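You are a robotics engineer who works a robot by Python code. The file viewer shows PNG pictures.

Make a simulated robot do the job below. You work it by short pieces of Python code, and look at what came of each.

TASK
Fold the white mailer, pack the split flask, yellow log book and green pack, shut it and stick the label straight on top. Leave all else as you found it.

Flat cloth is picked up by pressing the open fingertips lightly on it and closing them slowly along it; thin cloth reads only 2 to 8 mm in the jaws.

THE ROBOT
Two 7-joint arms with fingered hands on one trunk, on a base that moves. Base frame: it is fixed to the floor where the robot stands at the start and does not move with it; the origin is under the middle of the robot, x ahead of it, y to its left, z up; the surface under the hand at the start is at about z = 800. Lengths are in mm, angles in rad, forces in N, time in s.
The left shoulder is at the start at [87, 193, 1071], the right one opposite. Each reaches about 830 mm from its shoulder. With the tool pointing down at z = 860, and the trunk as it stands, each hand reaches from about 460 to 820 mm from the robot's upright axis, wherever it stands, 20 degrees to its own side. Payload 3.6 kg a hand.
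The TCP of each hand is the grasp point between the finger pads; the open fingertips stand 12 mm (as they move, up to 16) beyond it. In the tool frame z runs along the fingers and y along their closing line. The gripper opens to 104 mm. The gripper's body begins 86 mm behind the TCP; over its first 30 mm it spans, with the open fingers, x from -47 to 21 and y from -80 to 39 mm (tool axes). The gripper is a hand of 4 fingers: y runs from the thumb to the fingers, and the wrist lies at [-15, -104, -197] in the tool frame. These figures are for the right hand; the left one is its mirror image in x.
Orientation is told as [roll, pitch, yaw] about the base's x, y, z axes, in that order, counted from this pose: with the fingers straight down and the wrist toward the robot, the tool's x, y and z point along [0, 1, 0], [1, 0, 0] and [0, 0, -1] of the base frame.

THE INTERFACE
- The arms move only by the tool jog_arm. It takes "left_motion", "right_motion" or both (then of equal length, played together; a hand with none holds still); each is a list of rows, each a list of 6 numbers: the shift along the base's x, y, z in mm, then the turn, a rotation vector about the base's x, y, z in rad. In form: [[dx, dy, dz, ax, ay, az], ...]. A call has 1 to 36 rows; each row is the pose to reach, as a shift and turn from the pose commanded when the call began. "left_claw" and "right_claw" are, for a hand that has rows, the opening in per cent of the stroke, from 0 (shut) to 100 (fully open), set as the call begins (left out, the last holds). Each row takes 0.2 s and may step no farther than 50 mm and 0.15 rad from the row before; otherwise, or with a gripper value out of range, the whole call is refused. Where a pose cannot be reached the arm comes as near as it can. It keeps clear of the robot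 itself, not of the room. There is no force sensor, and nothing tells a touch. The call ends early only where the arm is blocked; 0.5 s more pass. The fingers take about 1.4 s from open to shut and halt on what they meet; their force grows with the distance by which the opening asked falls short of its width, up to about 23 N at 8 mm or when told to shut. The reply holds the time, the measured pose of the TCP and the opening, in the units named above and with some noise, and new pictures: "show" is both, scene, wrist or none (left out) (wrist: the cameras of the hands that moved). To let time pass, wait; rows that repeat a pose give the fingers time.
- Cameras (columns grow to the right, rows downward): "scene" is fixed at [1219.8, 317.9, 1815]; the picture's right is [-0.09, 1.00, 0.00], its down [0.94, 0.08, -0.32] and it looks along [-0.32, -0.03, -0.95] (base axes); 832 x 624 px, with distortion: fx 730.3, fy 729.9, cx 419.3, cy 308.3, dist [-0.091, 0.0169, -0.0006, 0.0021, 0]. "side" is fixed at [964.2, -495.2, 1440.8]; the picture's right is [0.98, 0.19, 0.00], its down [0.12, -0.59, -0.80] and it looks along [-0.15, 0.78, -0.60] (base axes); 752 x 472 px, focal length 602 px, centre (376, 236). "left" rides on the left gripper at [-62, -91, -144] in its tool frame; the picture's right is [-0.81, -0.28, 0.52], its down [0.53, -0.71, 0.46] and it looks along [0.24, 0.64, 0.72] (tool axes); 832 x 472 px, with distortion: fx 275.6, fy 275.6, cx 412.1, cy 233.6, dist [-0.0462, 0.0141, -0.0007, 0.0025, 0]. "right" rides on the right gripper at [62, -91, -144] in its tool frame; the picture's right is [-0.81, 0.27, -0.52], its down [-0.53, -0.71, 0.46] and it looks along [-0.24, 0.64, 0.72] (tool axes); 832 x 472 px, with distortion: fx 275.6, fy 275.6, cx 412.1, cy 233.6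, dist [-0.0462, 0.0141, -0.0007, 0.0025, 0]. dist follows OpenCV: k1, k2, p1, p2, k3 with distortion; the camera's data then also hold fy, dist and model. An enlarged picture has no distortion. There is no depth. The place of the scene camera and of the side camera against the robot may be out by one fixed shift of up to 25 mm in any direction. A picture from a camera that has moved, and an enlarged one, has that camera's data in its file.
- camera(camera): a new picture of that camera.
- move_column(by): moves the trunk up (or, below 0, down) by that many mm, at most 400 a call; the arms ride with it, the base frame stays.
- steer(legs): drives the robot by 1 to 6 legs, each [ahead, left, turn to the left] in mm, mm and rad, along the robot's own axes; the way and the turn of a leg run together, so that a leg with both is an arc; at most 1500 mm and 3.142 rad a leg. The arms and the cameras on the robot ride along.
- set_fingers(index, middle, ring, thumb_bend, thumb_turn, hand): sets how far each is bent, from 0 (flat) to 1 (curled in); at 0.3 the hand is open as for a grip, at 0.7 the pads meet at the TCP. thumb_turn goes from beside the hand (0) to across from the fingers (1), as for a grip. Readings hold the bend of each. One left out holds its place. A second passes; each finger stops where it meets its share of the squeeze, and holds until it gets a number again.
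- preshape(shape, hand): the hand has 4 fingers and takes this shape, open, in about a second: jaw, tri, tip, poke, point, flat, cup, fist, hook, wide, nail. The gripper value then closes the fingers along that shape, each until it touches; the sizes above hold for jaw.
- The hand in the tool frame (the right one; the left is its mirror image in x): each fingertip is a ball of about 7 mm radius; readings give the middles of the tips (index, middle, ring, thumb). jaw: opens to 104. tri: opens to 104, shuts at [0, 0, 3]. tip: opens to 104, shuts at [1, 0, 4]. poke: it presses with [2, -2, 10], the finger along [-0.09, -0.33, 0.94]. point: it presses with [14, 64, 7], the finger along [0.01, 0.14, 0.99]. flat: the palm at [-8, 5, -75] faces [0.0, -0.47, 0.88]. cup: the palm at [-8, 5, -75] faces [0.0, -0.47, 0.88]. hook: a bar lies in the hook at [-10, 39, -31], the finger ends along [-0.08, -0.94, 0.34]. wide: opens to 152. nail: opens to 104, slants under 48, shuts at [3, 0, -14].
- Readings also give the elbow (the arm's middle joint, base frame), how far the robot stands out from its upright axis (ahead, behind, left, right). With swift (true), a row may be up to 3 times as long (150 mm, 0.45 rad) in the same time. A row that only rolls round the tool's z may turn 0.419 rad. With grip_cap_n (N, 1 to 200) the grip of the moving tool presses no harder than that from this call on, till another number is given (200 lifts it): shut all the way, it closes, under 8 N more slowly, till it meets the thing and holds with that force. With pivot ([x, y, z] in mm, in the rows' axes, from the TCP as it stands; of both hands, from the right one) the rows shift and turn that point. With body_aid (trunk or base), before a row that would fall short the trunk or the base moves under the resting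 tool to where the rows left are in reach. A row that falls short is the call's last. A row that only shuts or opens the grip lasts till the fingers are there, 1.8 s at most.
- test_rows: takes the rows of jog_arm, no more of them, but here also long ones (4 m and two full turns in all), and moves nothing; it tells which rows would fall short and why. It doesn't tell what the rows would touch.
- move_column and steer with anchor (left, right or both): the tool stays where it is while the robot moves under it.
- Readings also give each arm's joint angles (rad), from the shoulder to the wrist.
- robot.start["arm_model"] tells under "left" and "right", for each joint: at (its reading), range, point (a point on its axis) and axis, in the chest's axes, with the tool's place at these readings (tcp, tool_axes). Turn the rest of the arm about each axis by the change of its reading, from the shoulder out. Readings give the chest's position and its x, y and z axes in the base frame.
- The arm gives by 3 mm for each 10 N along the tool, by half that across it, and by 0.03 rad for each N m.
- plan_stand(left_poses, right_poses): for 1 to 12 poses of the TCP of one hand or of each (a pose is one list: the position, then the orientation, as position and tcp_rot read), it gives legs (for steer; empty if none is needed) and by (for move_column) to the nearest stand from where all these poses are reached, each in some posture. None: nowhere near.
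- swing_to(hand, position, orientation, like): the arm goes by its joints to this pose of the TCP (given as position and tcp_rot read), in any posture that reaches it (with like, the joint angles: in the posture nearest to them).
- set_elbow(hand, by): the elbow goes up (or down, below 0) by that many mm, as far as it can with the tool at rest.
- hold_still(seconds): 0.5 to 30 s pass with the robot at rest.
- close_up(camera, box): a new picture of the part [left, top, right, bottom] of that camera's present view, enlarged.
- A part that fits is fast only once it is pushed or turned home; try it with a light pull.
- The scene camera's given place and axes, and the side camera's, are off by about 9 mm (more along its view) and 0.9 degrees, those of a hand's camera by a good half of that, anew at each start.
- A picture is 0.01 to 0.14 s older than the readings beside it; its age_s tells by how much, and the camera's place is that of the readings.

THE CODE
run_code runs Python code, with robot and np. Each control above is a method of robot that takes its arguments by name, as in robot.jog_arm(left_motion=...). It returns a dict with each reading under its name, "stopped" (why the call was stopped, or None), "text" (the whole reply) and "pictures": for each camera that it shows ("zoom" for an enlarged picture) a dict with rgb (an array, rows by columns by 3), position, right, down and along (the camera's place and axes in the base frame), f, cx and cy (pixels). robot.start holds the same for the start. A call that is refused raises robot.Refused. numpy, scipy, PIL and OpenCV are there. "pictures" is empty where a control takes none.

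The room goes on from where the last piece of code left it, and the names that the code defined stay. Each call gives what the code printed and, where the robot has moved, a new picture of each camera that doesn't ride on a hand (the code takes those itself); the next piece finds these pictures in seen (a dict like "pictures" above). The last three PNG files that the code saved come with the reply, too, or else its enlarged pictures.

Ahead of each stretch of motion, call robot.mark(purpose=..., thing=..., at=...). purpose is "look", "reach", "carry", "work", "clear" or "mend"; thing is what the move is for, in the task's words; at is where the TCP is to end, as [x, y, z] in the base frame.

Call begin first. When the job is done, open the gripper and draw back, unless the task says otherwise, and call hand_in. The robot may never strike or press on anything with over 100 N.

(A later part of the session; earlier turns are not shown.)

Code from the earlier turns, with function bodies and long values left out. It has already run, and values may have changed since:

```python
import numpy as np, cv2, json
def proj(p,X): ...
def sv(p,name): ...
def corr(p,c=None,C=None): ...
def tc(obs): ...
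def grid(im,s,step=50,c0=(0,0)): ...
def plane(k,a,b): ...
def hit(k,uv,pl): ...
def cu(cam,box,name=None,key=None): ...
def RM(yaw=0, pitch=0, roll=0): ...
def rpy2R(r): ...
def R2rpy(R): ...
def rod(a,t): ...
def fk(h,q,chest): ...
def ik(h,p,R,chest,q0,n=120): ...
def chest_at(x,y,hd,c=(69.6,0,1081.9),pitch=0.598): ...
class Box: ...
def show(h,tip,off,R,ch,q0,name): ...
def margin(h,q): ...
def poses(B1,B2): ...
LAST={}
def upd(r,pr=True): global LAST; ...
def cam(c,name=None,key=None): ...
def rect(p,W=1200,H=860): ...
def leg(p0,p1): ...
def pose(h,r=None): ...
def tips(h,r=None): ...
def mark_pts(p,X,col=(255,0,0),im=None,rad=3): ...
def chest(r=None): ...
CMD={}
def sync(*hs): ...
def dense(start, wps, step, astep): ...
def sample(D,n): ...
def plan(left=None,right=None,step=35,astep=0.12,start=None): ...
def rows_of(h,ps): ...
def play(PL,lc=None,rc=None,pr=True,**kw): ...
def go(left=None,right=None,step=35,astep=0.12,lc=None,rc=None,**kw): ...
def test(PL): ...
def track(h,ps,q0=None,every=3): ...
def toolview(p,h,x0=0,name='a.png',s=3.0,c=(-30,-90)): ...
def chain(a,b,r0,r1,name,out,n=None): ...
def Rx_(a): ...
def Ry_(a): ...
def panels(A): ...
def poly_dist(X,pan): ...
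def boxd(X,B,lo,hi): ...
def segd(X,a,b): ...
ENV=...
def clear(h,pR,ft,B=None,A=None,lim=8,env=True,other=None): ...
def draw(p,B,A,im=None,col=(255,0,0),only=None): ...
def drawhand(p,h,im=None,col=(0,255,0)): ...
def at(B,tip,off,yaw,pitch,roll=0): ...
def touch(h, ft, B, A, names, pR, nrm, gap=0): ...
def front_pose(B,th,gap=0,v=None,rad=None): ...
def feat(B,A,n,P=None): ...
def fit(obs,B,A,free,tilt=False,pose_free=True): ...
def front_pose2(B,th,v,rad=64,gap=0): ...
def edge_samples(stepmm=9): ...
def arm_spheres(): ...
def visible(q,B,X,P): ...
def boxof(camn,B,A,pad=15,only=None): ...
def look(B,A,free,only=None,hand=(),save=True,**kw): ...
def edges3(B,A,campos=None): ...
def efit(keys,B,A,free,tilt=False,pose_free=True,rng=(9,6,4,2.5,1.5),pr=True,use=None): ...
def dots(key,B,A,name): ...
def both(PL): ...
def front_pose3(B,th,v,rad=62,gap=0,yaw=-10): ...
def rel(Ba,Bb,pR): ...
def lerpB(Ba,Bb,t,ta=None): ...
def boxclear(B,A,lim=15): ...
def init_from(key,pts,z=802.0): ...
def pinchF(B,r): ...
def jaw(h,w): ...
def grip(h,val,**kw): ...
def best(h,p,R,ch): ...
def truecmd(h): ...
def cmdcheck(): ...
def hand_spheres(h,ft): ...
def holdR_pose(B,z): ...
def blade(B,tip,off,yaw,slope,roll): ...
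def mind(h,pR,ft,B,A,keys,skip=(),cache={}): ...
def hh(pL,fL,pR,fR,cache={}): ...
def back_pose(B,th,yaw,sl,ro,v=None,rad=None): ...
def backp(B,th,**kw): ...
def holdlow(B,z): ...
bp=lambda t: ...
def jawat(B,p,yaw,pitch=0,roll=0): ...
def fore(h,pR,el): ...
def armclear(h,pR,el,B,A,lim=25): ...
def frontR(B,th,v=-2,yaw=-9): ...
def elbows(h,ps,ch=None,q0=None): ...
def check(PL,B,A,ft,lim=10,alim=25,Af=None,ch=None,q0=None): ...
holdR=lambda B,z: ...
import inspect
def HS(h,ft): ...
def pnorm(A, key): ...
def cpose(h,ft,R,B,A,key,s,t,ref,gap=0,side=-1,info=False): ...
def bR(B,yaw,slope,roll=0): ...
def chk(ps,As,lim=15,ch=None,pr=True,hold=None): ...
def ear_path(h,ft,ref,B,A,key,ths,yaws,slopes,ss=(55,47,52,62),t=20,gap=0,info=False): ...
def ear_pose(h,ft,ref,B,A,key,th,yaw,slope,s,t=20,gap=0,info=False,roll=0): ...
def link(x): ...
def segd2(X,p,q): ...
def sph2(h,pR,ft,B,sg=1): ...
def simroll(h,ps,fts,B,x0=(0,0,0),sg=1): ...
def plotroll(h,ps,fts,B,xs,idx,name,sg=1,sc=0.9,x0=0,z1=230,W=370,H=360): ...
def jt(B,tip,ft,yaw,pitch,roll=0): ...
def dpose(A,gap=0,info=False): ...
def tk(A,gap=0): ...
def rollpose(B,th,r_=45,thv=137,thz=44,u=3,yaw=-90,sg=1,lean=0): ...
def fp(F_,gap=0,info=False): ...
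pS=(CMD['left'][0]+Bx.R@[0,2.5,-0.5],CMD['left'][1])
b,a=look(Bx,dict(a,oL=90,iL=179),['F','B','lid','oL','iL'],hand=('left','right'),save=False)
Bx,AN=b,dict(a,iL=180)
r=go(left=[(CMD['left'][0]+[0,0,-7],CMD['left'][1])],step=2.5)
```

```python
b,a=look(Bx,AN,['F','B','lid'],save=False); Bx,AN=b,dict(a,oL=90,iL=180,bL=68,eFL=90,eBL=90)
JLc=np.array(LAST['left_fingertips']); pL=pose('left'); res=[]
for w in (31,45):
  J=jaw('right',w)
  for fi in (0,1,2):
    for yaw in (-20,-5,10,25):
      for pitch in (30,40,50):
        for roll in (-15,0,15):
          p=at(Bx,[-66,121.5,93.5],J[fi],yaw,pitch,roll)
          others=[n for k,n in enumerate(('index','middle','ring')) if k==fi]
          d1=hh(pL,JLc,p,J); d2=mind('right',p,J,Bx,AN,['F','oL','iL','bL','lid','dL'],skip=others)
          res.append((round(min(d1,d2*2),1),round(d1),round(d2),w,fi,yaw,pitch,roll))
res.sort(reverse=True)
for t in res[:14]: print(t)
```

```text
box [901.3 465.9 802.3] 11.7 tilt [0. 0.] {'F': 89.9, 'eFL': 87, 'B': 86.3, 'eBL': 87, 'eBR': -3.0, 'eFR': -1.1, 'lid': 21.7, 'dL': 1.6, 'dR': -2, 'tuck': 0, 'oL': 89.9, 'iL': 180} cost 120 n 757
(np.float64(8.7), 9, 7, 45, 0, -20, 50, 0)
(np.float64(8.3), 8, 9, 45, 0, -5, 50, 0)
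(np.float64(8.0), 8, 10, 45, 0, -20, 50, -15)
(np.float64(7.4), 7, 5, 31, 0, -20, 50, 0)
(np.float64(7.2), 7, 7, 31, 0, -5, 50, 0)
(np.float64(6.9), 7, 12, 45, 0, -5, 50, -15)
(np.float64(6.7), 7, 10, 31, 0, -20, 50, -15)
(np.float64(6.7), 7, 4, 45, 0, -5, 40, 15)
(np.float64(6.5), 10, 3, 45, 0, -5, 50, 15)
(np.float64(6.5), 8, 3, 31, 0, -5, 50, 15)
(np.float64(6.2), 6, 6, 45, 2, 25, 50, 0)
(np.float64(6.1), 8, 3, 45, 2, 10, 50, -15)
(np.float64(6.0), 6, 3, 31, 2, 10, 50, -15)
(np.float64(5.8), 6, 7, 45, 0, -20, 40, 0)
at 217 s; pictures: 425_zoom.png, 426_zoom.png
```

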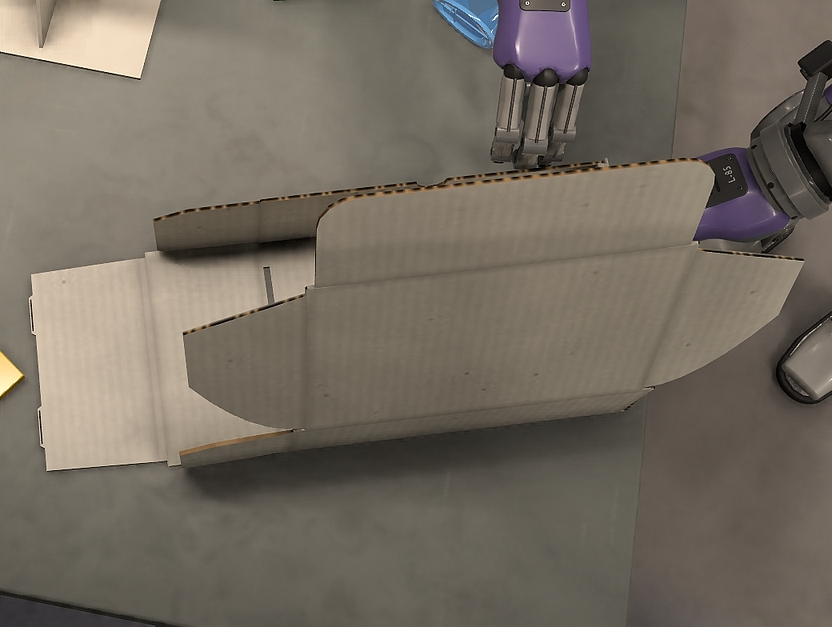

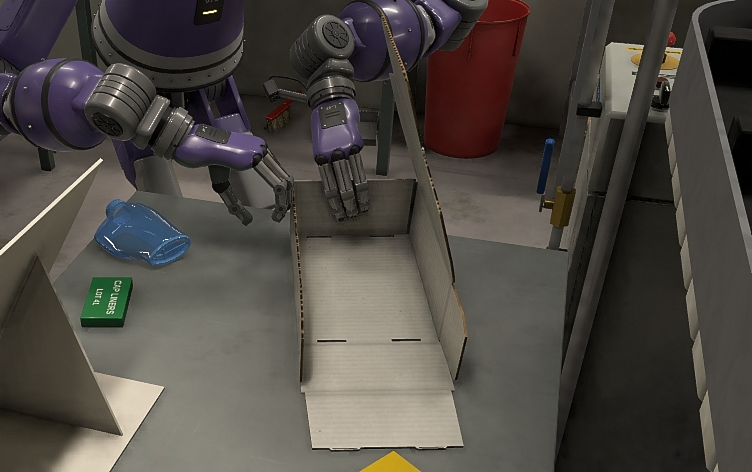

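```python
r=play({'left':[CMD['left']]*3},lc=0,grip_cap_n=4); print(r['left_fingertips'])
print([l for l in r['text'].split('\n') if not l.startswith(('left_','right_','chest','stands','robot','trunk'))])
cu('right',[350,175,410,225],'a.png'); cu('side',[395,140,485,180],'b.png'); cu('side',[450,112,490,137],'c.png')
```

```text
t 218.0 rows 3
  left [865.8 585.2 838.8] err [-0.1 -1.5  3.1] [-0.3 -0.1 -0.2] w 11.9 bend [0.68, 0.68, 0.67, 0.66, 1.0] q [1.53, 0.31, -1.43, 1.79, 0.24, -1.25, 0.86] el [977.1, 959.8, 999.5]
[[-6.2, 11.3, 3.0], [10.1, 11.6, 2.1], [27.6, 12.1, -0.4], [-0.3, -9.5, 2.4]]
['time: 218.0', "left joints allow a turn about the tool's z of: [2.618, -1.745]"]
at 218 s; pictures: scene, side, a.png, b.png, c.png
```

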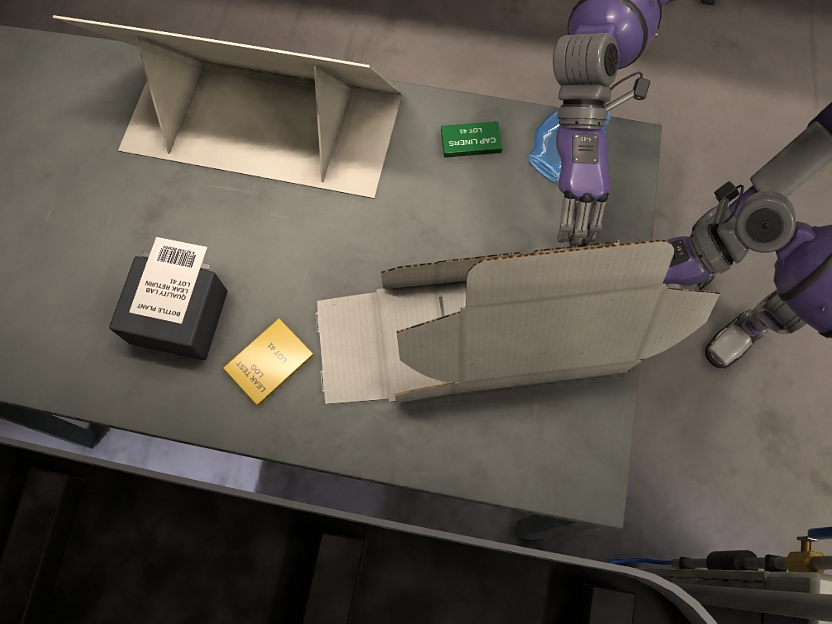

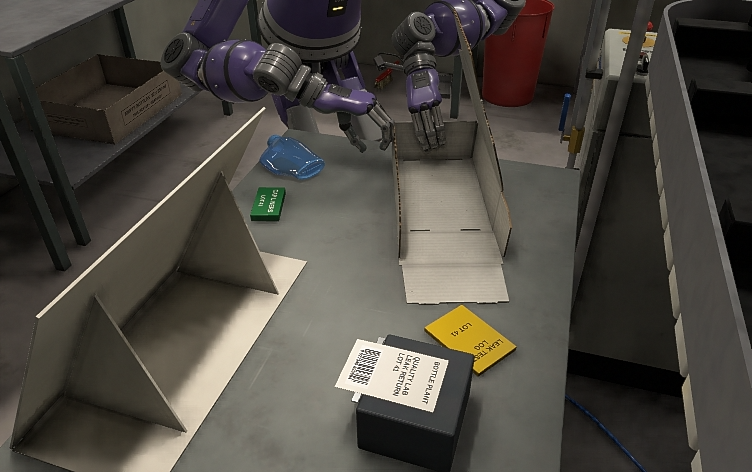

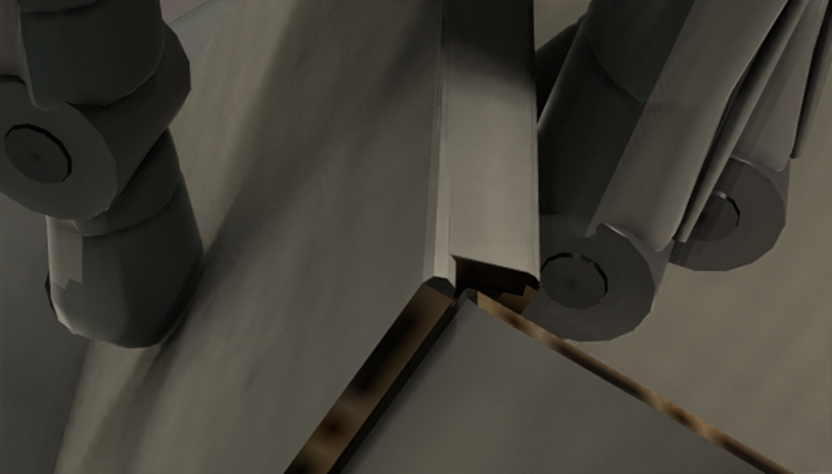

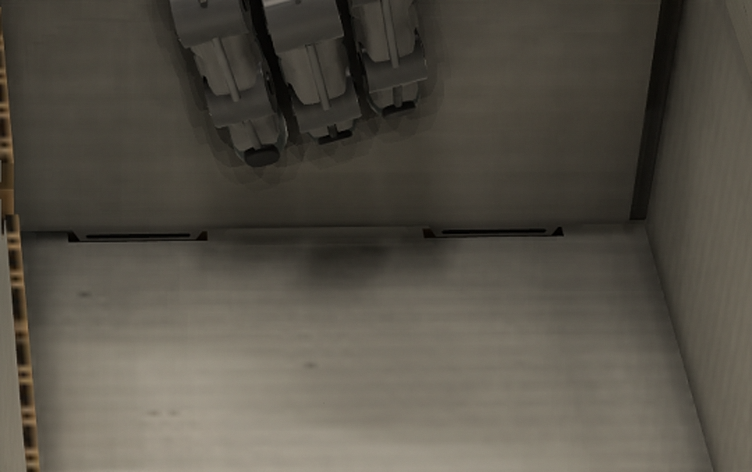

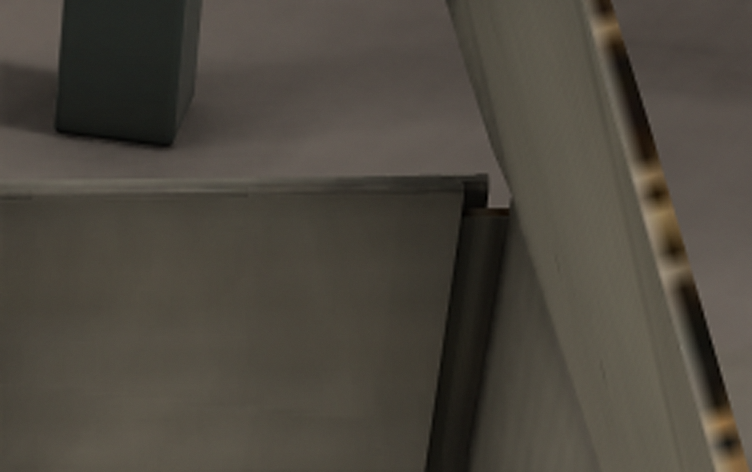

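```python
r=robot.hold_still(seconds=0.5) if False else None
def onplane(p,uv,B,axis,val):
    q=corr(p); d=q['along']+(uv[0]-q['cx'])/q['f']*q['right']+(uv[1]-q['cy'])/q['f']*q['down']
    o=B.b(q['position']); d=d@B.R; return o+d*(val-o[axis])/d[axis]
pa=cu('right',[350,175,410,225],key='ra')
for nm,uv,u in (('bridge outer top',(455,257),-79),('bridge inner top',(533,272),-79),('bridge inner corner',(540,284),-79),('outer wall top a',(432,277),-82.5),('outer wall top b',(445,279),-82.5),('outer wall outer corner',(423,284),-82.5),('outer inner corner',(454,292),-82.5),('front top1',(480,306),-82.5),('front top2',(775,472),-82.5)):
    print(nm,onplane(pa,uv,Bx,0,u))
pb=cu('side',[395,140,485,180],key='sa')
for nm,uv in (('slot near edge',(490,236.5)),('wall bottom edge',(380,226)),('tab line',(490,231))): print(nm,onplane(pb,uv,Bx,2,0),onplane(pb,uv,Bx,1,117.8))
pc=cu('side',[400,215,490,245],'a.png',key='sc'); cu('scene',[305,290,345,410],'b.png')
```

```text
bridge outer top [-79.  125.   84.5]
bridge inner top [-79.  119.5  86.6]
bridge inner corner [-79.  118.5  86.1]
outer wall top a [-82.5 126.4  83.7]
outer wall top b [-82.5 125.6  84.1]
outer wall outer corner [-82.5 126.7  82.9]
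outer inner corner [-82.5 124.5  83.6]
front top1 [-82.5 122.3  83.7]
front top2 [-82.5  95.5  84. ]
slot near edge [ 42.6 116.9   0. ] [ 42.7 117.8  -0.5]
wall bottom edge [ 16.5 122.5   0. ] [ 15.8 117.8   2.7]
tab line [ 42.9 119.5   0. ] [ 42.6 117.8   1. ]
at 218 s; pictures: a.png, b.png
```

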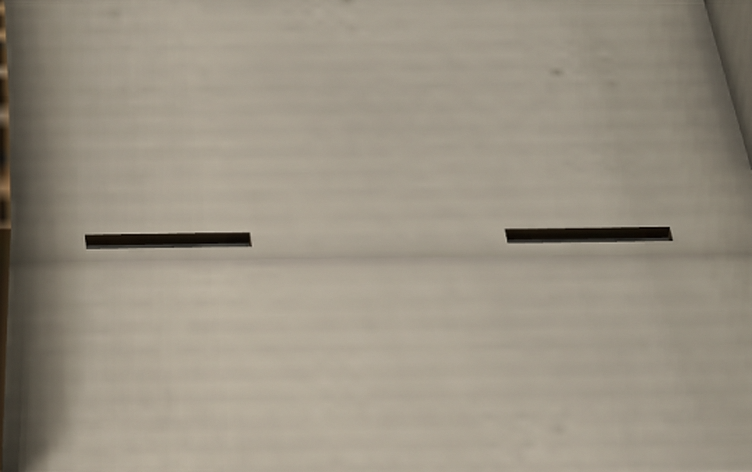

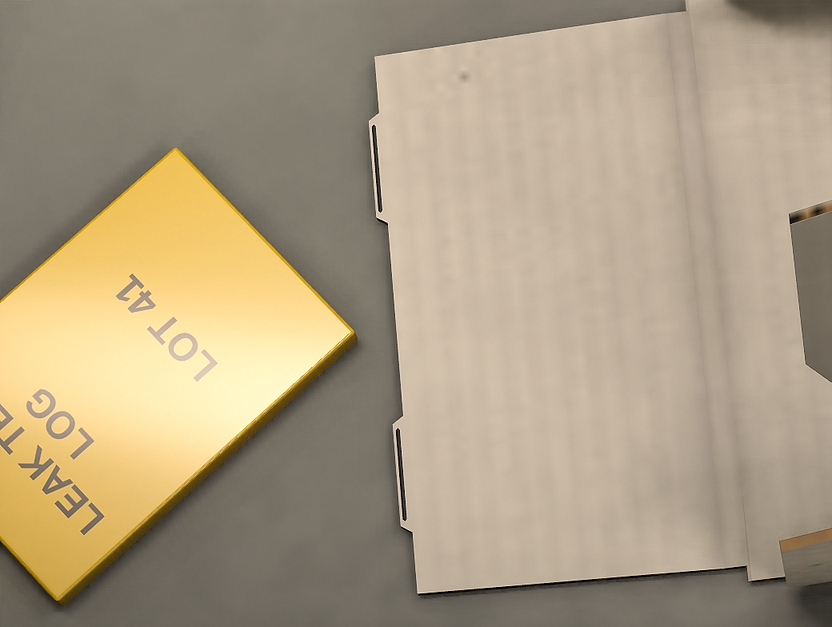

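```python
JLc=np.array(LAST['left_fingertips']); Jc=jaw('left',12)
Ab=dict(AN,bL=68)
C,rr,NN=HS('left',Jc)
for pitch in (25,32,40,48):
  for z in (50,45,40,35,30,25):
    p=jawat(Bx,[-6,122.5,z],-90,pitch,0); X=(p[0]+C@p[1].T-Bx.o)@Bx.R
    c=np.array([119.5,85.0]); d=np.linalg.norm(X[:,1:]-c,axis=1)-rr-1.5; i=d.argmin(); e=X[i,1:]-c
    if d[i]<4: print(pitch,z,NN[i],'d %.1f'%d[i],'normal from vertical %.0f'%np.degrees(np.arctan2(-e[0],e[1])),clear('left',p,Jc,Bx,{k:v for k,v in Ab.items()},lim=6)); 
    if d[i]<-3: break
ps=[jawat(Bx,[-6,122.5,z],-90,pitch,0) for pitch,z in ((12,38),(32,40),(40,44),(48,46))]
plotroll('left',ps,[Jc]*4,Bx,[np.array([90,68,112.])]*4,range(4),'a.png',sc=2.2,x0=60,z1=170,W=200,H=180)
cu('right',[280,60,460,240],'b.png')
```

```text
25 45 index1 d 3.9 normal from vertical 47 eFL:thumb_tip 3; eBL:ring_tip 4; oL:thumb_tip -1; bL:index1 5; iL:ring_tip 1
25 40 index1 d 1.1 normal from vertical 65 eFL:thumb_tip 3; eBL:ring_tip 4; oL:thumb_tip -1; bL:index1 2; iL:ring_tip 1 (index1 2)
25 35 index1 d -1.5 normal from vertical 42 eFL:thumb_tip 3; eBL:ring_tip 4; oL:thumb_tip -1; bL:index1 -1; iL:index1 -1
25 30 index1 d -4.3 normal from vertical 74 eFL:thumb_tip 3; eBL:ring_tip 4; oL:thumb_tip -1; bL:index1 -4; iL:index1 -4
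32 50 index2 d 1.1 normal from vertical 83 eFL:thumb_tip 1; eBL:ring_tip 3; oL:thumb_tip -2; bL:index2 2; iL:ring_tip 1 (index2 2)
32 45 index1 d 0.3 normal from vertical 64 eFL:thumb_tip 1; eBL:ring_tip 3; oL:thumb_tip -2; bL:index1 1; iL:ring_tip 1 (index1 1)
32 40 index1 d -3.0 normal from vertical 34 eFL:thumb_tip 1; eBL:ring_tip 3; oL:thumb_tip -2; bL:index1 -2; iL:index1 -2
40 50 index2 d -3.5 normal from vertical 62 eFL:thumb_tip -0; eBL:ring_tip 2; oL:thumb_tip -4; bL:index2 -3; iL:index2 -3
48 50 index2 d -6.0 normal from vertical 4 eFL:thumb_tip -2 (index2 3); eBL:ring_tip 1 (ring2 3); oL:thumb_tip -5 (index2 0); bL:index2 -5; iL:index2 -5
at 218 s; pictures: a.png, b.png
```

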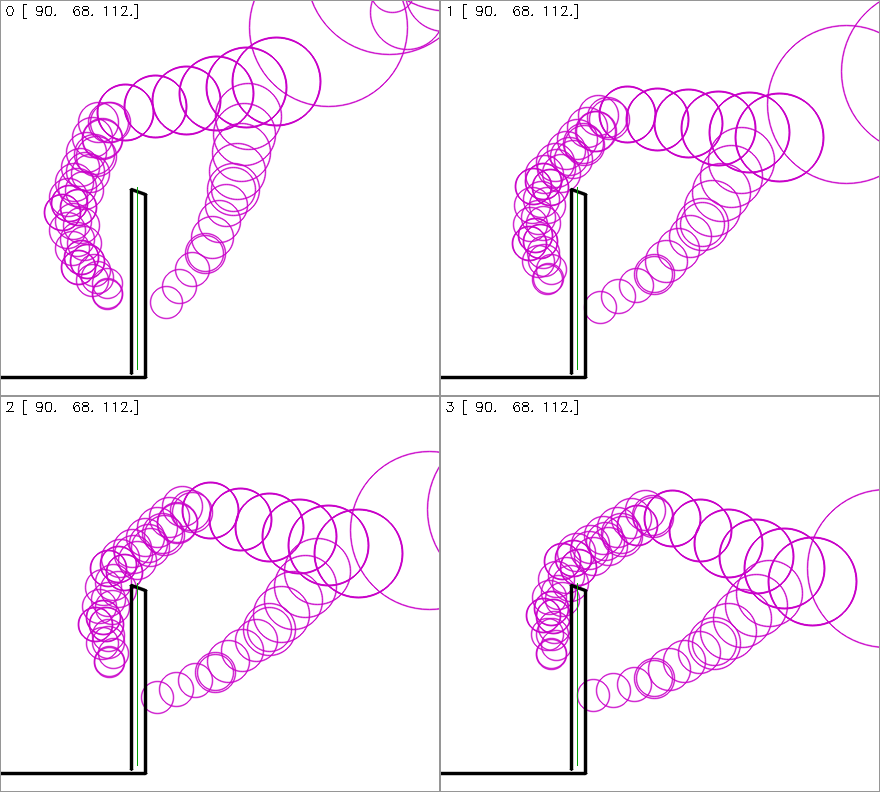

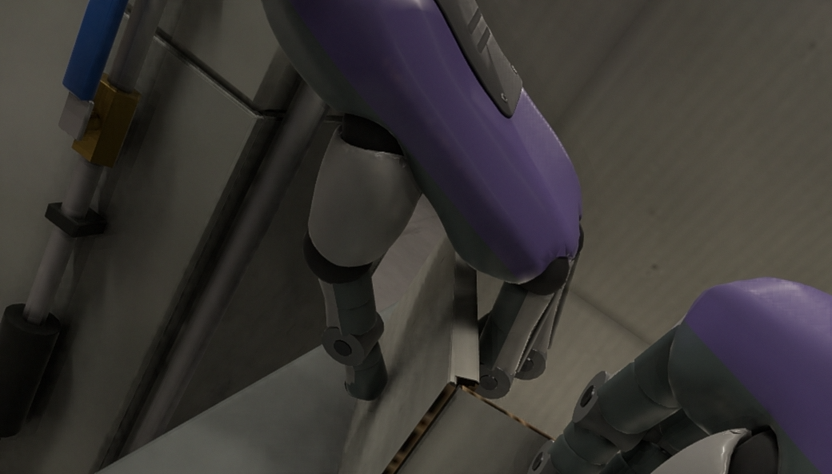

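```python
print(Bx.b(pose('left')[0]))
for u_,z_,pitch,lean in ((-11,40,22,4),(-5,44,24,4),(0,46,25,4),(0,46,25,8),(5,48,26,6),(-5,44,24,0)):
    pl=jawat(Bx,[u_,123,z_],-90,pitch,lean); res=[]
    for w in (31,45):
      J=jaw('right',w)
      for fi in (0,1):
        for yaw in (-20,-5,10):
          for pitch2 in (40,50):
            p=at(Bx,[-63,121.5,93.5],J[fi],yaw,pitch2,0); o_=[('index','middle','ring')[fi]]
            d1=hh(pl,Jc,p,J); d2=mind('right',p,J,Bx,AN,['F','oL','iL','bL','lid','dL'],skip=o_)
            res.append((round(min(d1,d2*3),1),round(d1),round(d2),w,fi,yaw,pitch2))
    res.sort(reverse=True); print((u_,z_,pitch,lean),'flap %.0f'%mind('left',pl,Jc,Bx,AN,['dL','lid']),'bridge %.0f'%mind('left',pl,Jc,Bx,AN,['bL']),res[:3])
```

```text
[-10.6 124.   36.5]
(-11, 40, 22, 4) flap 37 bridge 3 [(np.float64(22.1), 22, 9, 45, 0, -5, 50), (np.float64(21.7), 22, 7, 45, 0, -20, 50), (np.float64(19.1), 19, 9, 45, 0, -5, 40)]
(-5, 44, 24, 4) flap 31 bridge 4 [(np.float64(27.9), 29, 9, 45, 0, -5, 50), (np.float64(25.8), 26, 9, 45, 0, -5, 40), (np.float64(24.7), 25, 9, 31, 0, -5, 40)]
(0, 46, 25, 4) flap 26 bridge 5 [(np.float64(27.9), 34, 9, 45, 0, -5, 50), (np.float64(27.8), 31, 9, 45, 0, -5, 40), (np.float64(27.8), 30, 9, 31, 0, -5, 40)]
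(0, 46, 25, 8) flap 31 bridge 4 [(np.float64(27.9), 29, 9, 45, 0, -5, 50), (np.float64(25.9), 26, 9, 45, 0, -5, 40), (np.float64(25.2), 25, 9, 45, 0, 10, 50)]
(5, 48, 26, 6) flap 23 bridge 5 [(np.float64(27.9), 37, 9, 45, 0, -5, 50), (np.float64(27.8), 34, 9, 45, 0, -5, 40), (np.float64(27.8), 33, 9, 31, 0, -5, 40)]
(-5, 44, 24, 0) flap 26 bridge 4 [(np.float64(27.9), 33, 9, 45, 0, -5, 50), (np.float64(27.8), 30, 9, 45, 0, -5, 40), (np.float64(27.8), 29, 9, 31, 0, -5, 40)]
at 218 s; pictures: none, as the robot has not moved
```

```python
JR30=np.array(LAST['right_fingertips'])
pl=jawat(Bx,[-10.5,124.5,34.5],-91,18,2)
def rp(z,u=-62,v=120.7): return at(Bx,[u,v,z],JR30[0],-5,42,0)
way=[at(Bx,[-112,84,80],JR30[0],-8,27,0),at(Bx,[-100,105,112],JR30[0],-6,38,0),rp(110,-68,119),rp(99)]
PL=plan(left=[pl],right=way,step=10); EL=check(PL,Bx,AN,{'left':Jc,'right':JR30},lim=5,alim=15) if False else None
for p in PL['right'][::2]: print(clear('right',p,JR30,Bx,AN,lim=8),'|',round(hh(pl,Jc,p,JR30)))
print(clear('left',pl,Jc,Bx,AN,lim=8))
PL=plan(left=[pl],right=way,step=20,astep=0.08); n=len(PL['left']); PL['left']=sample(dense(CMD['left'],[pl],20,0.08),4)+[pl]*(n-4); test(PL)
robot.mark(purpose='reach',thing='white mailer: top of the left side wall',at=[float(v) for v in way[-1][0]])
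r=play(PL); print(Bx.b(tips('right')),Bx.b(tips('left')))
b,a=look(Bx,AN,['F','B','lid'],save=False)
cu('side',[380,100,480,165],'a.png'); cam('left','b.png'); cam('right','c.png')
```

```text
F:middle2 6 | 63
 | 69
 | 62
 | 51
 | 33
bL:index_tip 7; iL:index_tip 7 | 20
eFL:index_tip 3; eBL:ring_tip 3; oL:thumb_tip 2; bL:index1 2; iL:index_tip 0 (index1 2)
every row is in reach
left fingertips at the last pose, as now bent (base frame): [[861.0, 573.0, 837.0], [878.0, 576.0, 838.0], [893.0, 579.0, 841.0], [863.0, 594.0, 831.0]]
right fingertips at the last pose, as now bent (base frame): [[816.0, 571.0, 902.0], [818.0, 554.0, 902.0], [819.0, 537.0, 906.0], [782.0, 561.0, 871.0]]
t 219.7 rows 6
  left [866.  583.8 837.3] err [ 0.2 -1.9  0.5] [-0.  -0.3  0.2] w 10.6 bend [0.68, 0.67, 0.66, 0.66, 1.0] q [1.45, 0.42, -1.36, 1.83, 0.23, -1.03, 0.96] el [985.7, 995.7, 987.8]
  right [799.4 564.2 892.2] err [2.2 1.  3. ] [ 0.3  0.1 -0.1] w 31.8 bend [0.58, 0.57, 0.58, 0.58, 1.0] q [0.61, 0.64, -0.11, 1.88, 1.67, -0.82, -0.95] el [361.1, 689.8, 907.2]
[[-59.6 121.2 102. ]
 [-60.5 104.3 102.3]
 [-63.8  87.2 105.4]
 [-96.2 117.9  71.9]] [[-16.2 111.   34.3]
 [ -0.3 112.1  36. ]
 [ 15.9 109.5  39.7]
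 [-10.1 132.4  29.9]]
box [901.2 465.4 802.3] 12.09 tilt [0. 0.] {'F': 89.6, 'eFL': 90, 'B': 86.0, 'eBL': 90, 'eBR': -3.0, 'eFR': -1.1, 'lid': 21.7, 'dL': 1.6, 'dR': -2, 'tuck': 0, 'oL': 90, 'iL': 180, 'bL': 68} cost 121 n 775
at 220 s; pictures: scene, side, a.png, b.png, c.png
```

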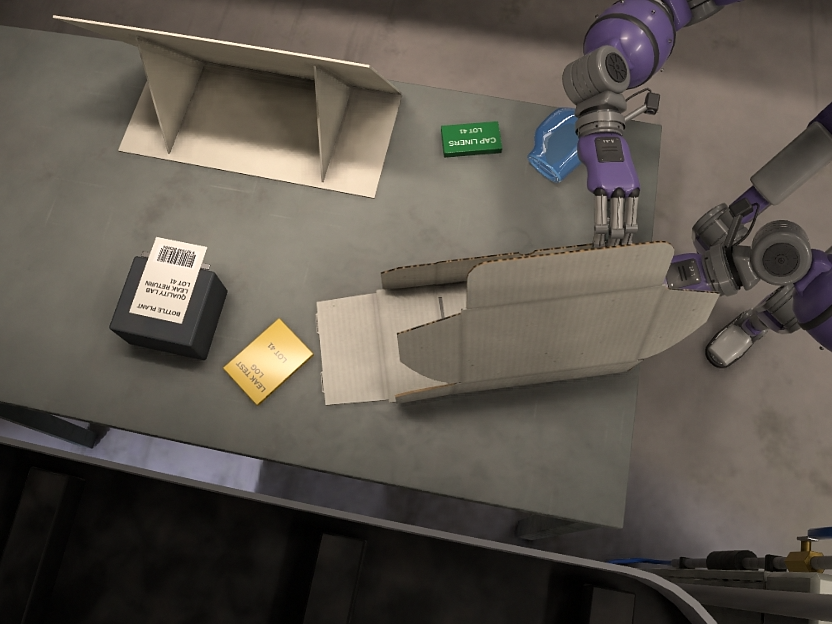

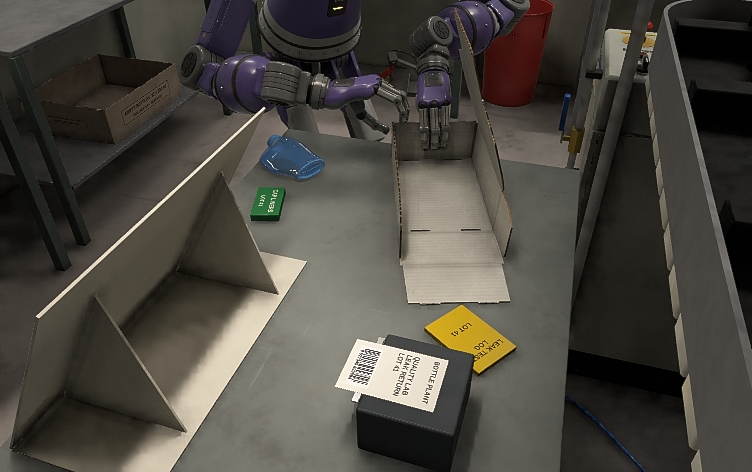

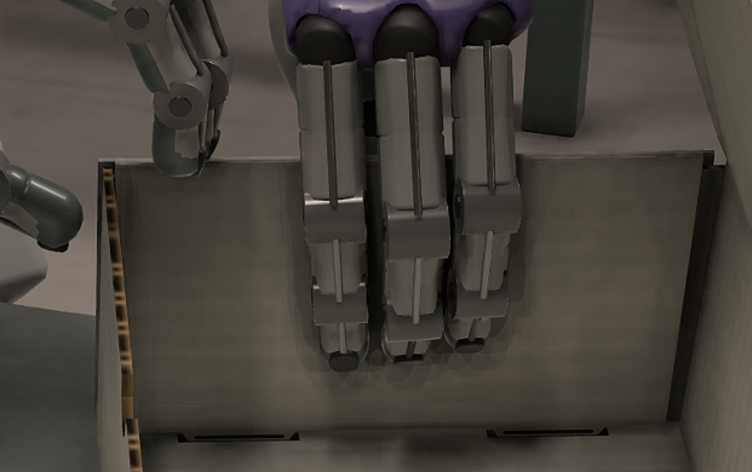

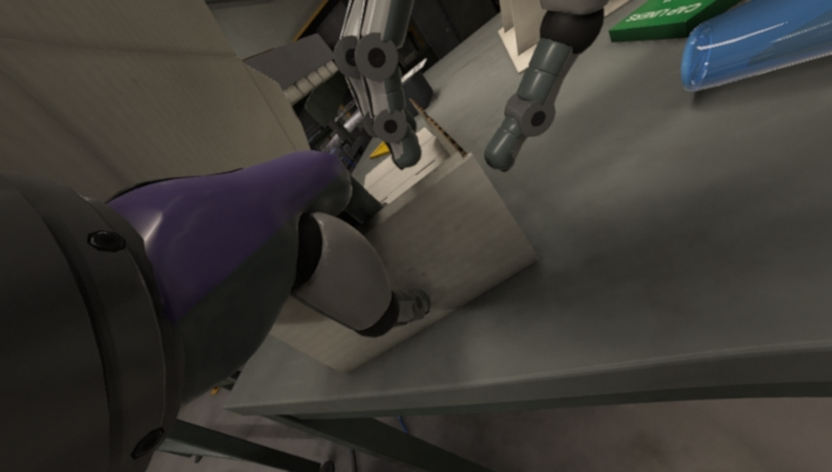

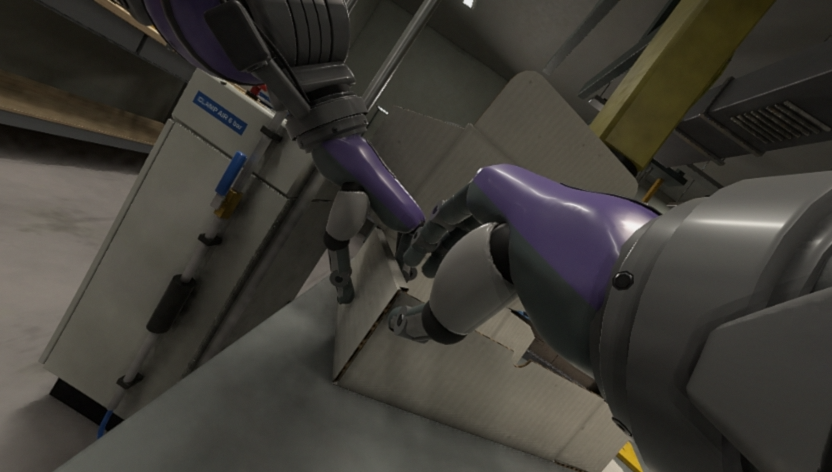

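```python
Bx,AN=b,dict(a)
T=truecmd('right'); print(Bx.b(T))
for c,box,nm in (('right',[370,220,450,310],'a.png'),('left',[360,110,480,210],'b.png')):
    p=cu(c,box); q=corr(p); im=p['rgb'].copy()
    for X,col in ((T[0],(0,255,0)),(T[0]-[0,0,7],(0,255,0)),(Bx.w(Bx.b(T[0])[0],Bx.b(T[0])[1],86),(255,0,0)),(Bx.w(-79,118.5,86),(255,255,0)),(Bx.w(-79,125,84.3),(255,255,0))):
        uv=proj(q,X[None])[0]; cv2.circle(im,(int(uv[0]),int(uv[1])),4,col,-1)
    sv(im,nm)
```

```text
[[-61.2 121.1  99.7]
 [-61.8 103.9 100.7]
 [-65.3  87.2 103.7]
 [-96.5 118.4  68.7]]
at 220 s; pictures: scene, side, a.png, b.png
```

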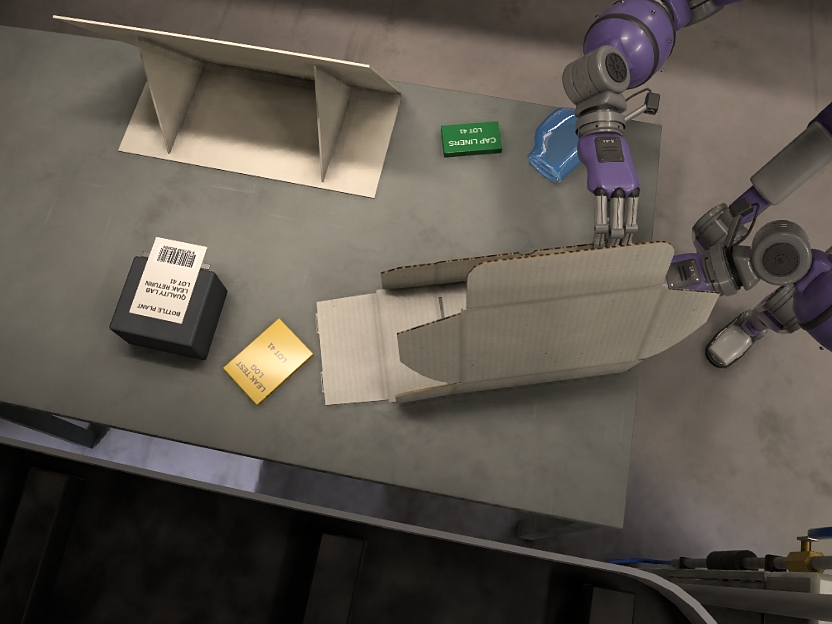

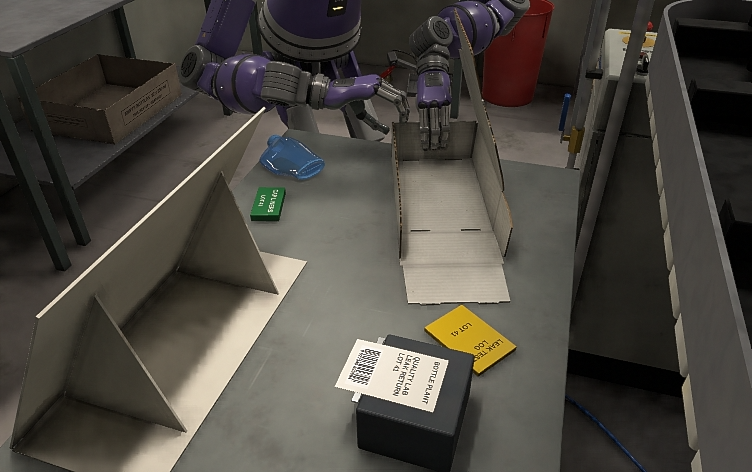

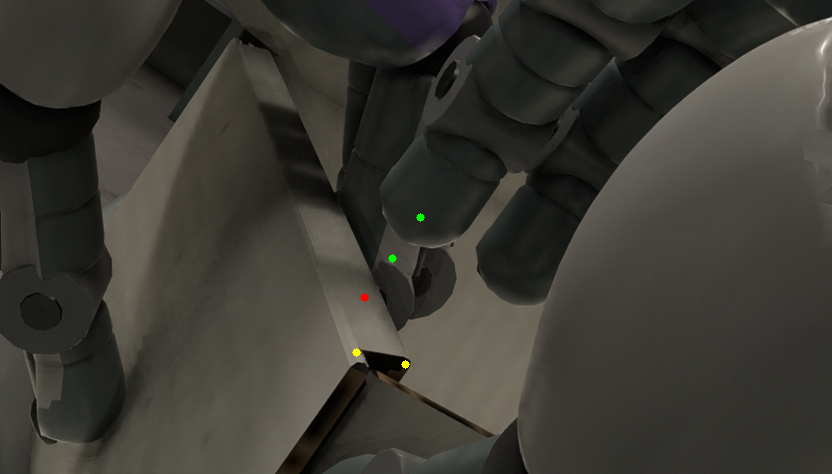

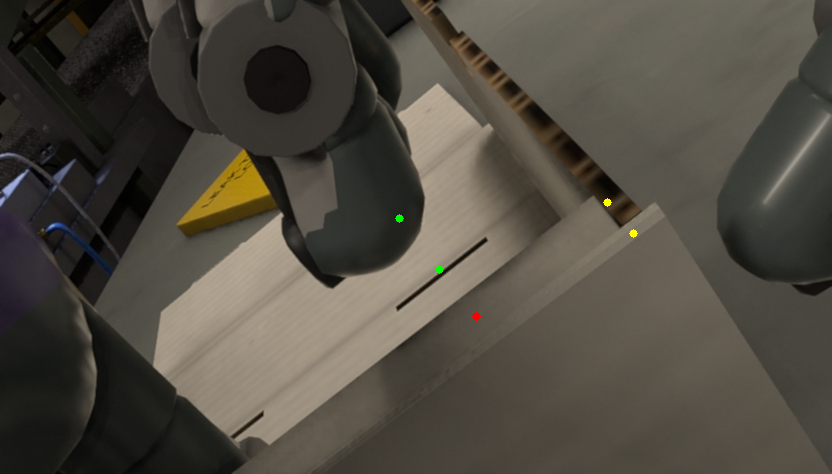

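```python
P1=(CMD['right'][0]+Bx.R@[0,1.0,-16],CMD['right'][1])
robot.mark(purpose='work',thing='white mailer: press the top of the left side wall down',at=[float(v) for v in P1[0]])
r=go(right=[P1],step=4); print(r['right_fingertips'],Bx.b(tips('right'))[0])
print([l for l in r['text'].split('\n') if not l.startswith(('left_','right_','chest','stands','robot','trunk'))])
cu('right',[370,220,450,310],'a.png'); cu('side',[395,140,485,180],'b.png'); cu('side',[450,112,490,137],'c.png')
```

```text
t 221.1 rows 5
  right [796.8 564.  877.8] err [-0.2 -0.1  4.6] [ 0.3 -0.5 -0.3] w 32.9 bend [0.55, 0.57, 0.58, 0.58, 1.0] q [0.59, 0.62, -0.1, 1.86, 1.7, -0.82, -1.02] el [362.1, 697.7, 901.8]
[[6.4, 26.0, 4.5], [-10.8, 23.5, 4.4], [-28.1, 24.3, 0.8], [-0.6, -24.2, 2.5]] [-58.7 122.4  89.8]
['time: 221.1', "right joints allow a turn about the tool's z of: [2.443, -2.793]"]
at 221 s; pictures: scene, side, a.png, b.png, c.png
```

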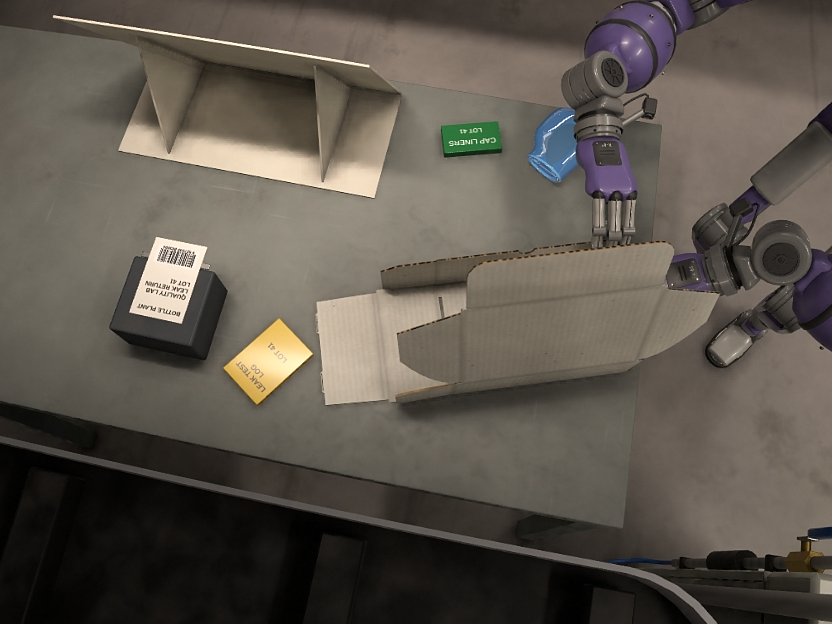

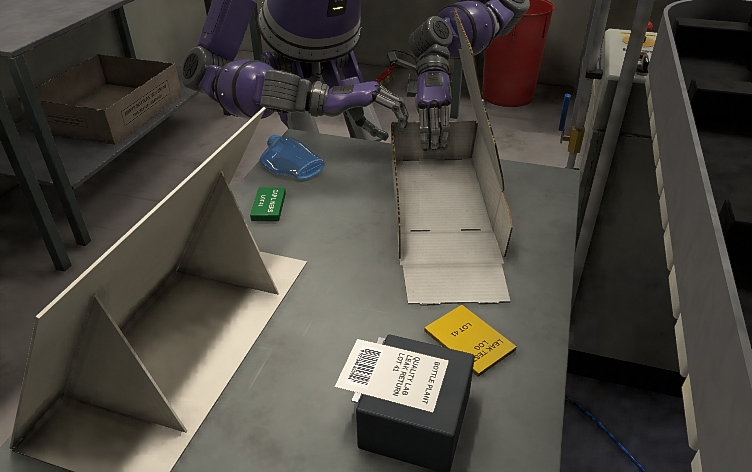

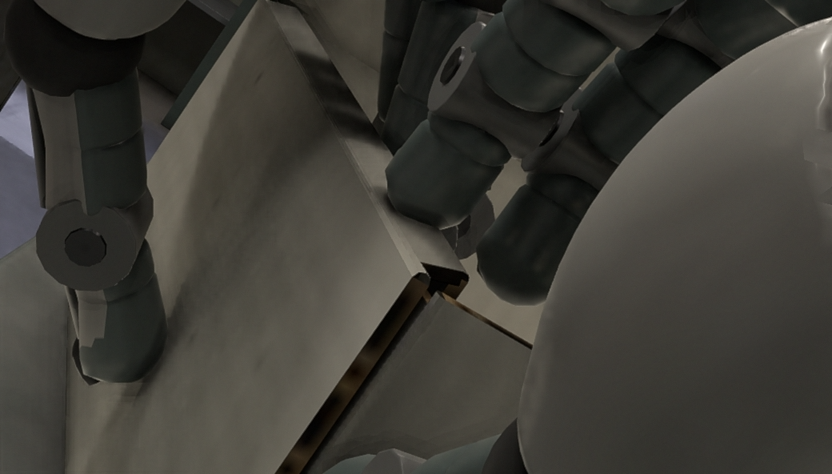

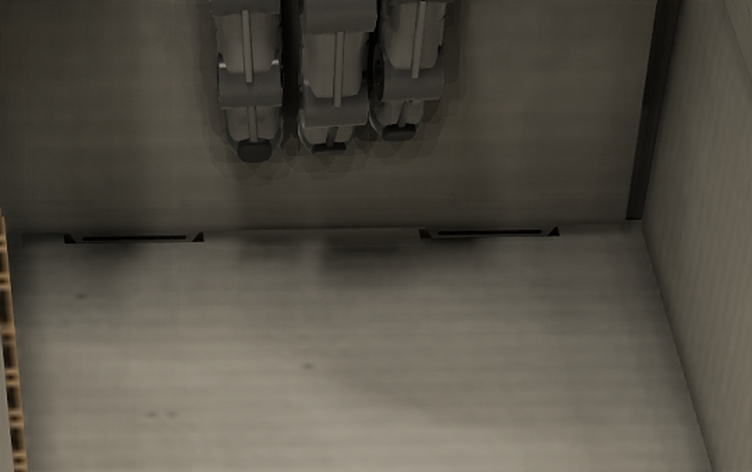

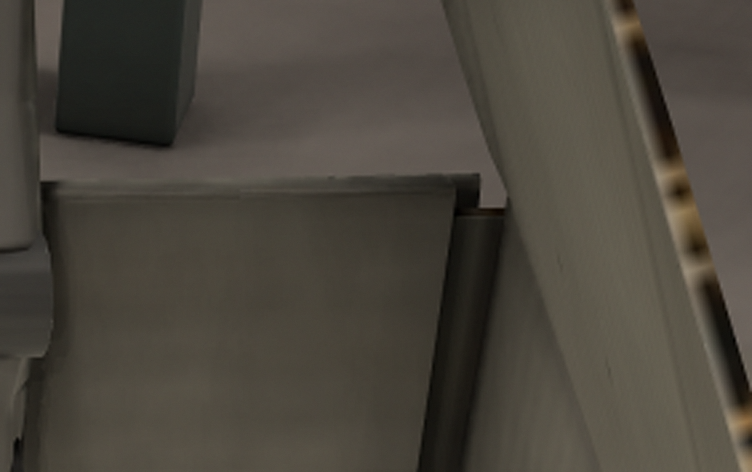

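```python
r=play({'left':[(CMD['left'][0]+[0,0,-2],CMD['left'][1]),(CMD['left'][0]+[0,0,-4],CMD['left'][1])]},lc=0,grip_cap_n=10)
cu('side',[405,150,475,172],'a.png')
P2=(CMD['right'][0]+Bx.R@[-3,0,-10],CMD['right'][1])
r=go(right=[P2],step=3.4); print(r['right_fingertips'],Bx.b(tips('right'))[0],r['left_gripper_width'])
print([l for l in r['text'].split('\n') if not l.startswith(('left_','right_','chest','stands','robot','trunk'))])
cu('side',[405,150,475,172],'b.png'); cu('right',[380,230,450,300],'c.png')
```

```text
t 222.0 rows 2
  left [865.5 585.7 835.7] err [-0.3  0.   2.9] [-0.1 -0.2  0.1] w 10.1 bend [0.68, 0.68, 0.67, 0.66, 1.0] q [1.44, 0.42, -1.36, 1.83, 0.23, -1.02, 0.96] el [983.2, 993.7, 984.4]
t 223.3 rows 4
  right [795.2 564.3 874.7] err [ 1.1  0.8 11.5] [ 0.4 -1.6 -0.4] w 33.4 bend [0.53, 0.57, 0.58, 0.58, 1.0] q [0.58, 0.6, -0.09, 1.84, 1.72, -0.82, -1.06] el [361.6, 701.5, 900.5]
[[6.4, 28.0, 4.9], [-10.8, 23.5, 4.4], [-28.1, 24.3, 0.8], [-0.6, -24.2, 2.5]] [-58.7 122.8  88.2] 10.2
['time: 223.3', "right joints allow a turn about the tool's z of: [2.269, -2.793]"]
at 223 s; pictures: scene, side, a.png, b.png, c.png
```

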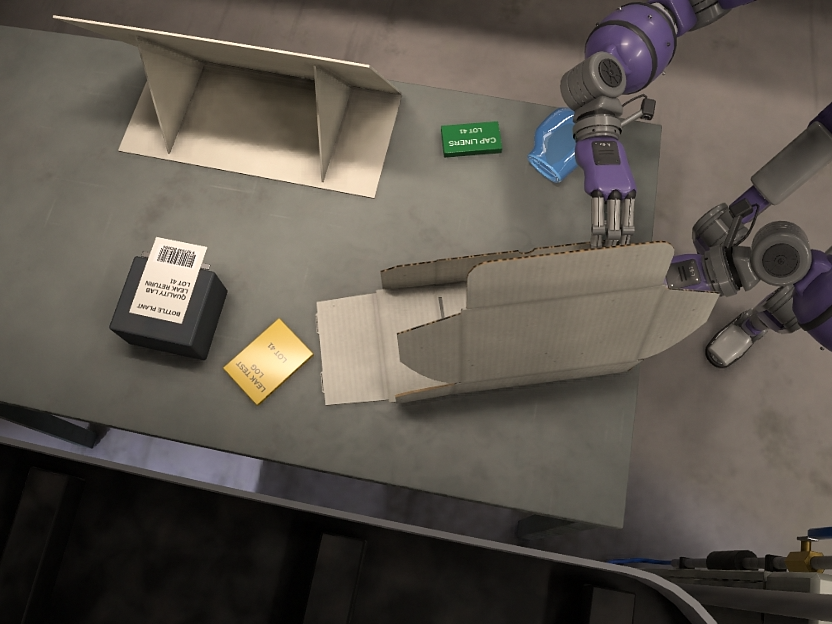

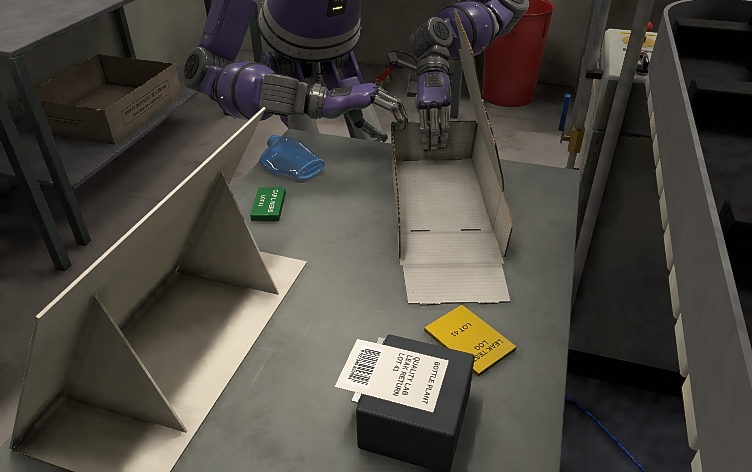

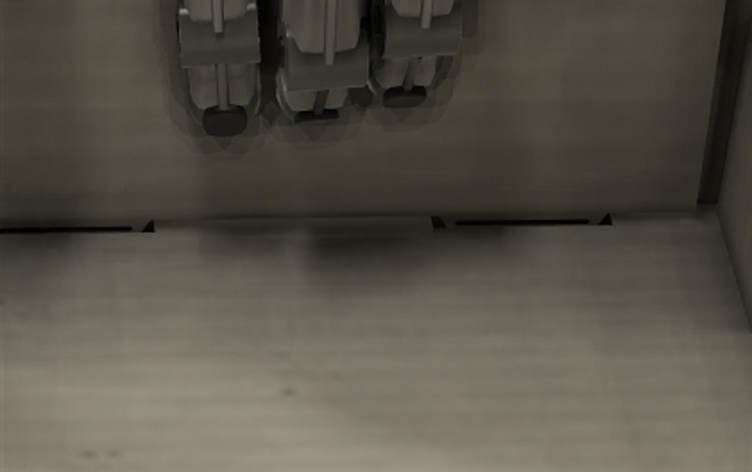

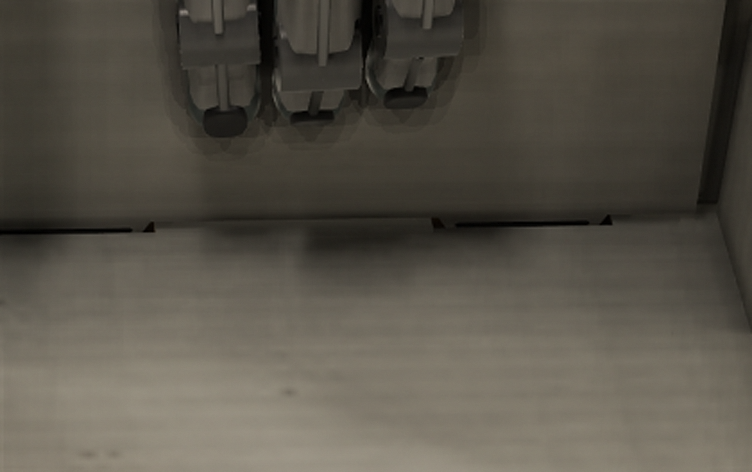

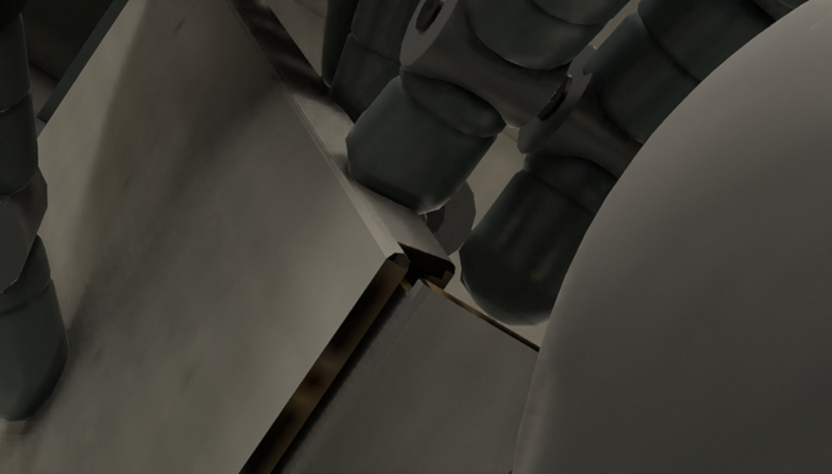

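```python
b,a=look(Bx,dict(AN,bL=76),['F','B','lid'],save=False); Bx,AN=b,dict(a)
cu('scene',[420,90,680,240],'a.png',key='fs'); cu('side',[235,120,345,225],'b.png',key='fd')
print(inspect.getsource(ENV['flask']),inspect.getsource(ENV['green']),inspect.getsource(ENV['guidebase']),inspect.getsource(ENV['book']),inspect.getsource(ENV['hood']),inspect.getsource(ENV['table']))
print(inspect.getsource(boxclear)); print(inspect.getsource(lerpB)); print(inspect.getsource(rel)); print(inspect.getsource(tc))
```

```text
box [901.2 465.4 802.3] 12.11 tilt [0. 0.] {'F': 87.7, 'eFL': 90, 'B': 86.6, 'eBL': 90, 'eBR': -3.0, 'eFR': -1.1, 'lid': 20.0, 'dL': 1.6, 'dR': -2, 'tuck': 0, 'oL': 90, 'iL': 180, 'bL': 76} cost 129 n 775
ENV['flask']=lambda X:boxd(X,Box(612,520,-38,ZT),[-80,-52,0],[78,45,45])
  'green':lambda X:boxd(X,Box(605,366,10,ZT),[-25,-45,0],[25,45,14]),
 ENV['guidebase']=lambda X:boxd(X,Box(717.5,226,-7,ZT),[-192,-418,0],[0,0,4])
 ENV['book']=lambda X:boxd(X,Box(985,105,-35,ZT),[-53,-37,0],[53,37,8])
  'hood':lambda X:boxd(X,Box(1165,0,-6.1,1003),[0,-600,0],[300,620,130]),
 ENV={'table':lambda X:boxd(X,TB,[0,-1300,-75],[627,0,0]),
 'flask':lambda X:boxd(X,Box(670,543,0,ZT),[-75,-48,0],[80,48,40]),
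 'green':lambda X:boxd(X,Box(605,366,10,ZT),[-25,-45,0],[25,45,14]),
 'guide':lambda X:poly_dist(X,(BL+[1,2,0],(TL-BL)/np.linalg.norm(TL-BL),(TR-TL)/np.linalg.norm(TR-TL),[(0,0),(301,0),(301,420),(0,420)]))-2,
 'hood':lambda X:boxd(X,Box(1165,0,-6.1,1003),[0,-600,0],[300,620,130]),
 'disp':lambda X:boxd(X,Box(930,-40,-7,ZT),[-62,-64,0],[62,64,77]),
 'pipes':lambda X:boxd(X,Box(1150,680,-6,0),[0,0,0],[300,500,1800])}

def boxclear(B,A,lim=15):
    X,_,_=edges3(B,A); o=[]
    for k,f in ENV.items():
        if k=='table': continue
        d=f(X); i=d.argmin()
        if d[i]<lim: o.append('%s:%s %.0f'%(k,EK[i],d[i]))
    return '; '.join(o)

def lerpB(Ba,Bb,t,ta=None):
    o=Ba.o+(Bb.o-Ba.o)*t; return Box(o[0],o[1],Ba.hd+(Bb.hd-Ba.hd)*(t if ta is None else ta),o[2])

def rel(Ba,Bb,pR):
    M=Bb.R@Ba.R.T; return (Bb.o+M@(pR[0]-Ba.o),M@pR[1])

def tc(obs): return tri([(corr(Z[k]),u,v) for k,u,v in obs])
at 223 s; pictures: a.png, b.png
```

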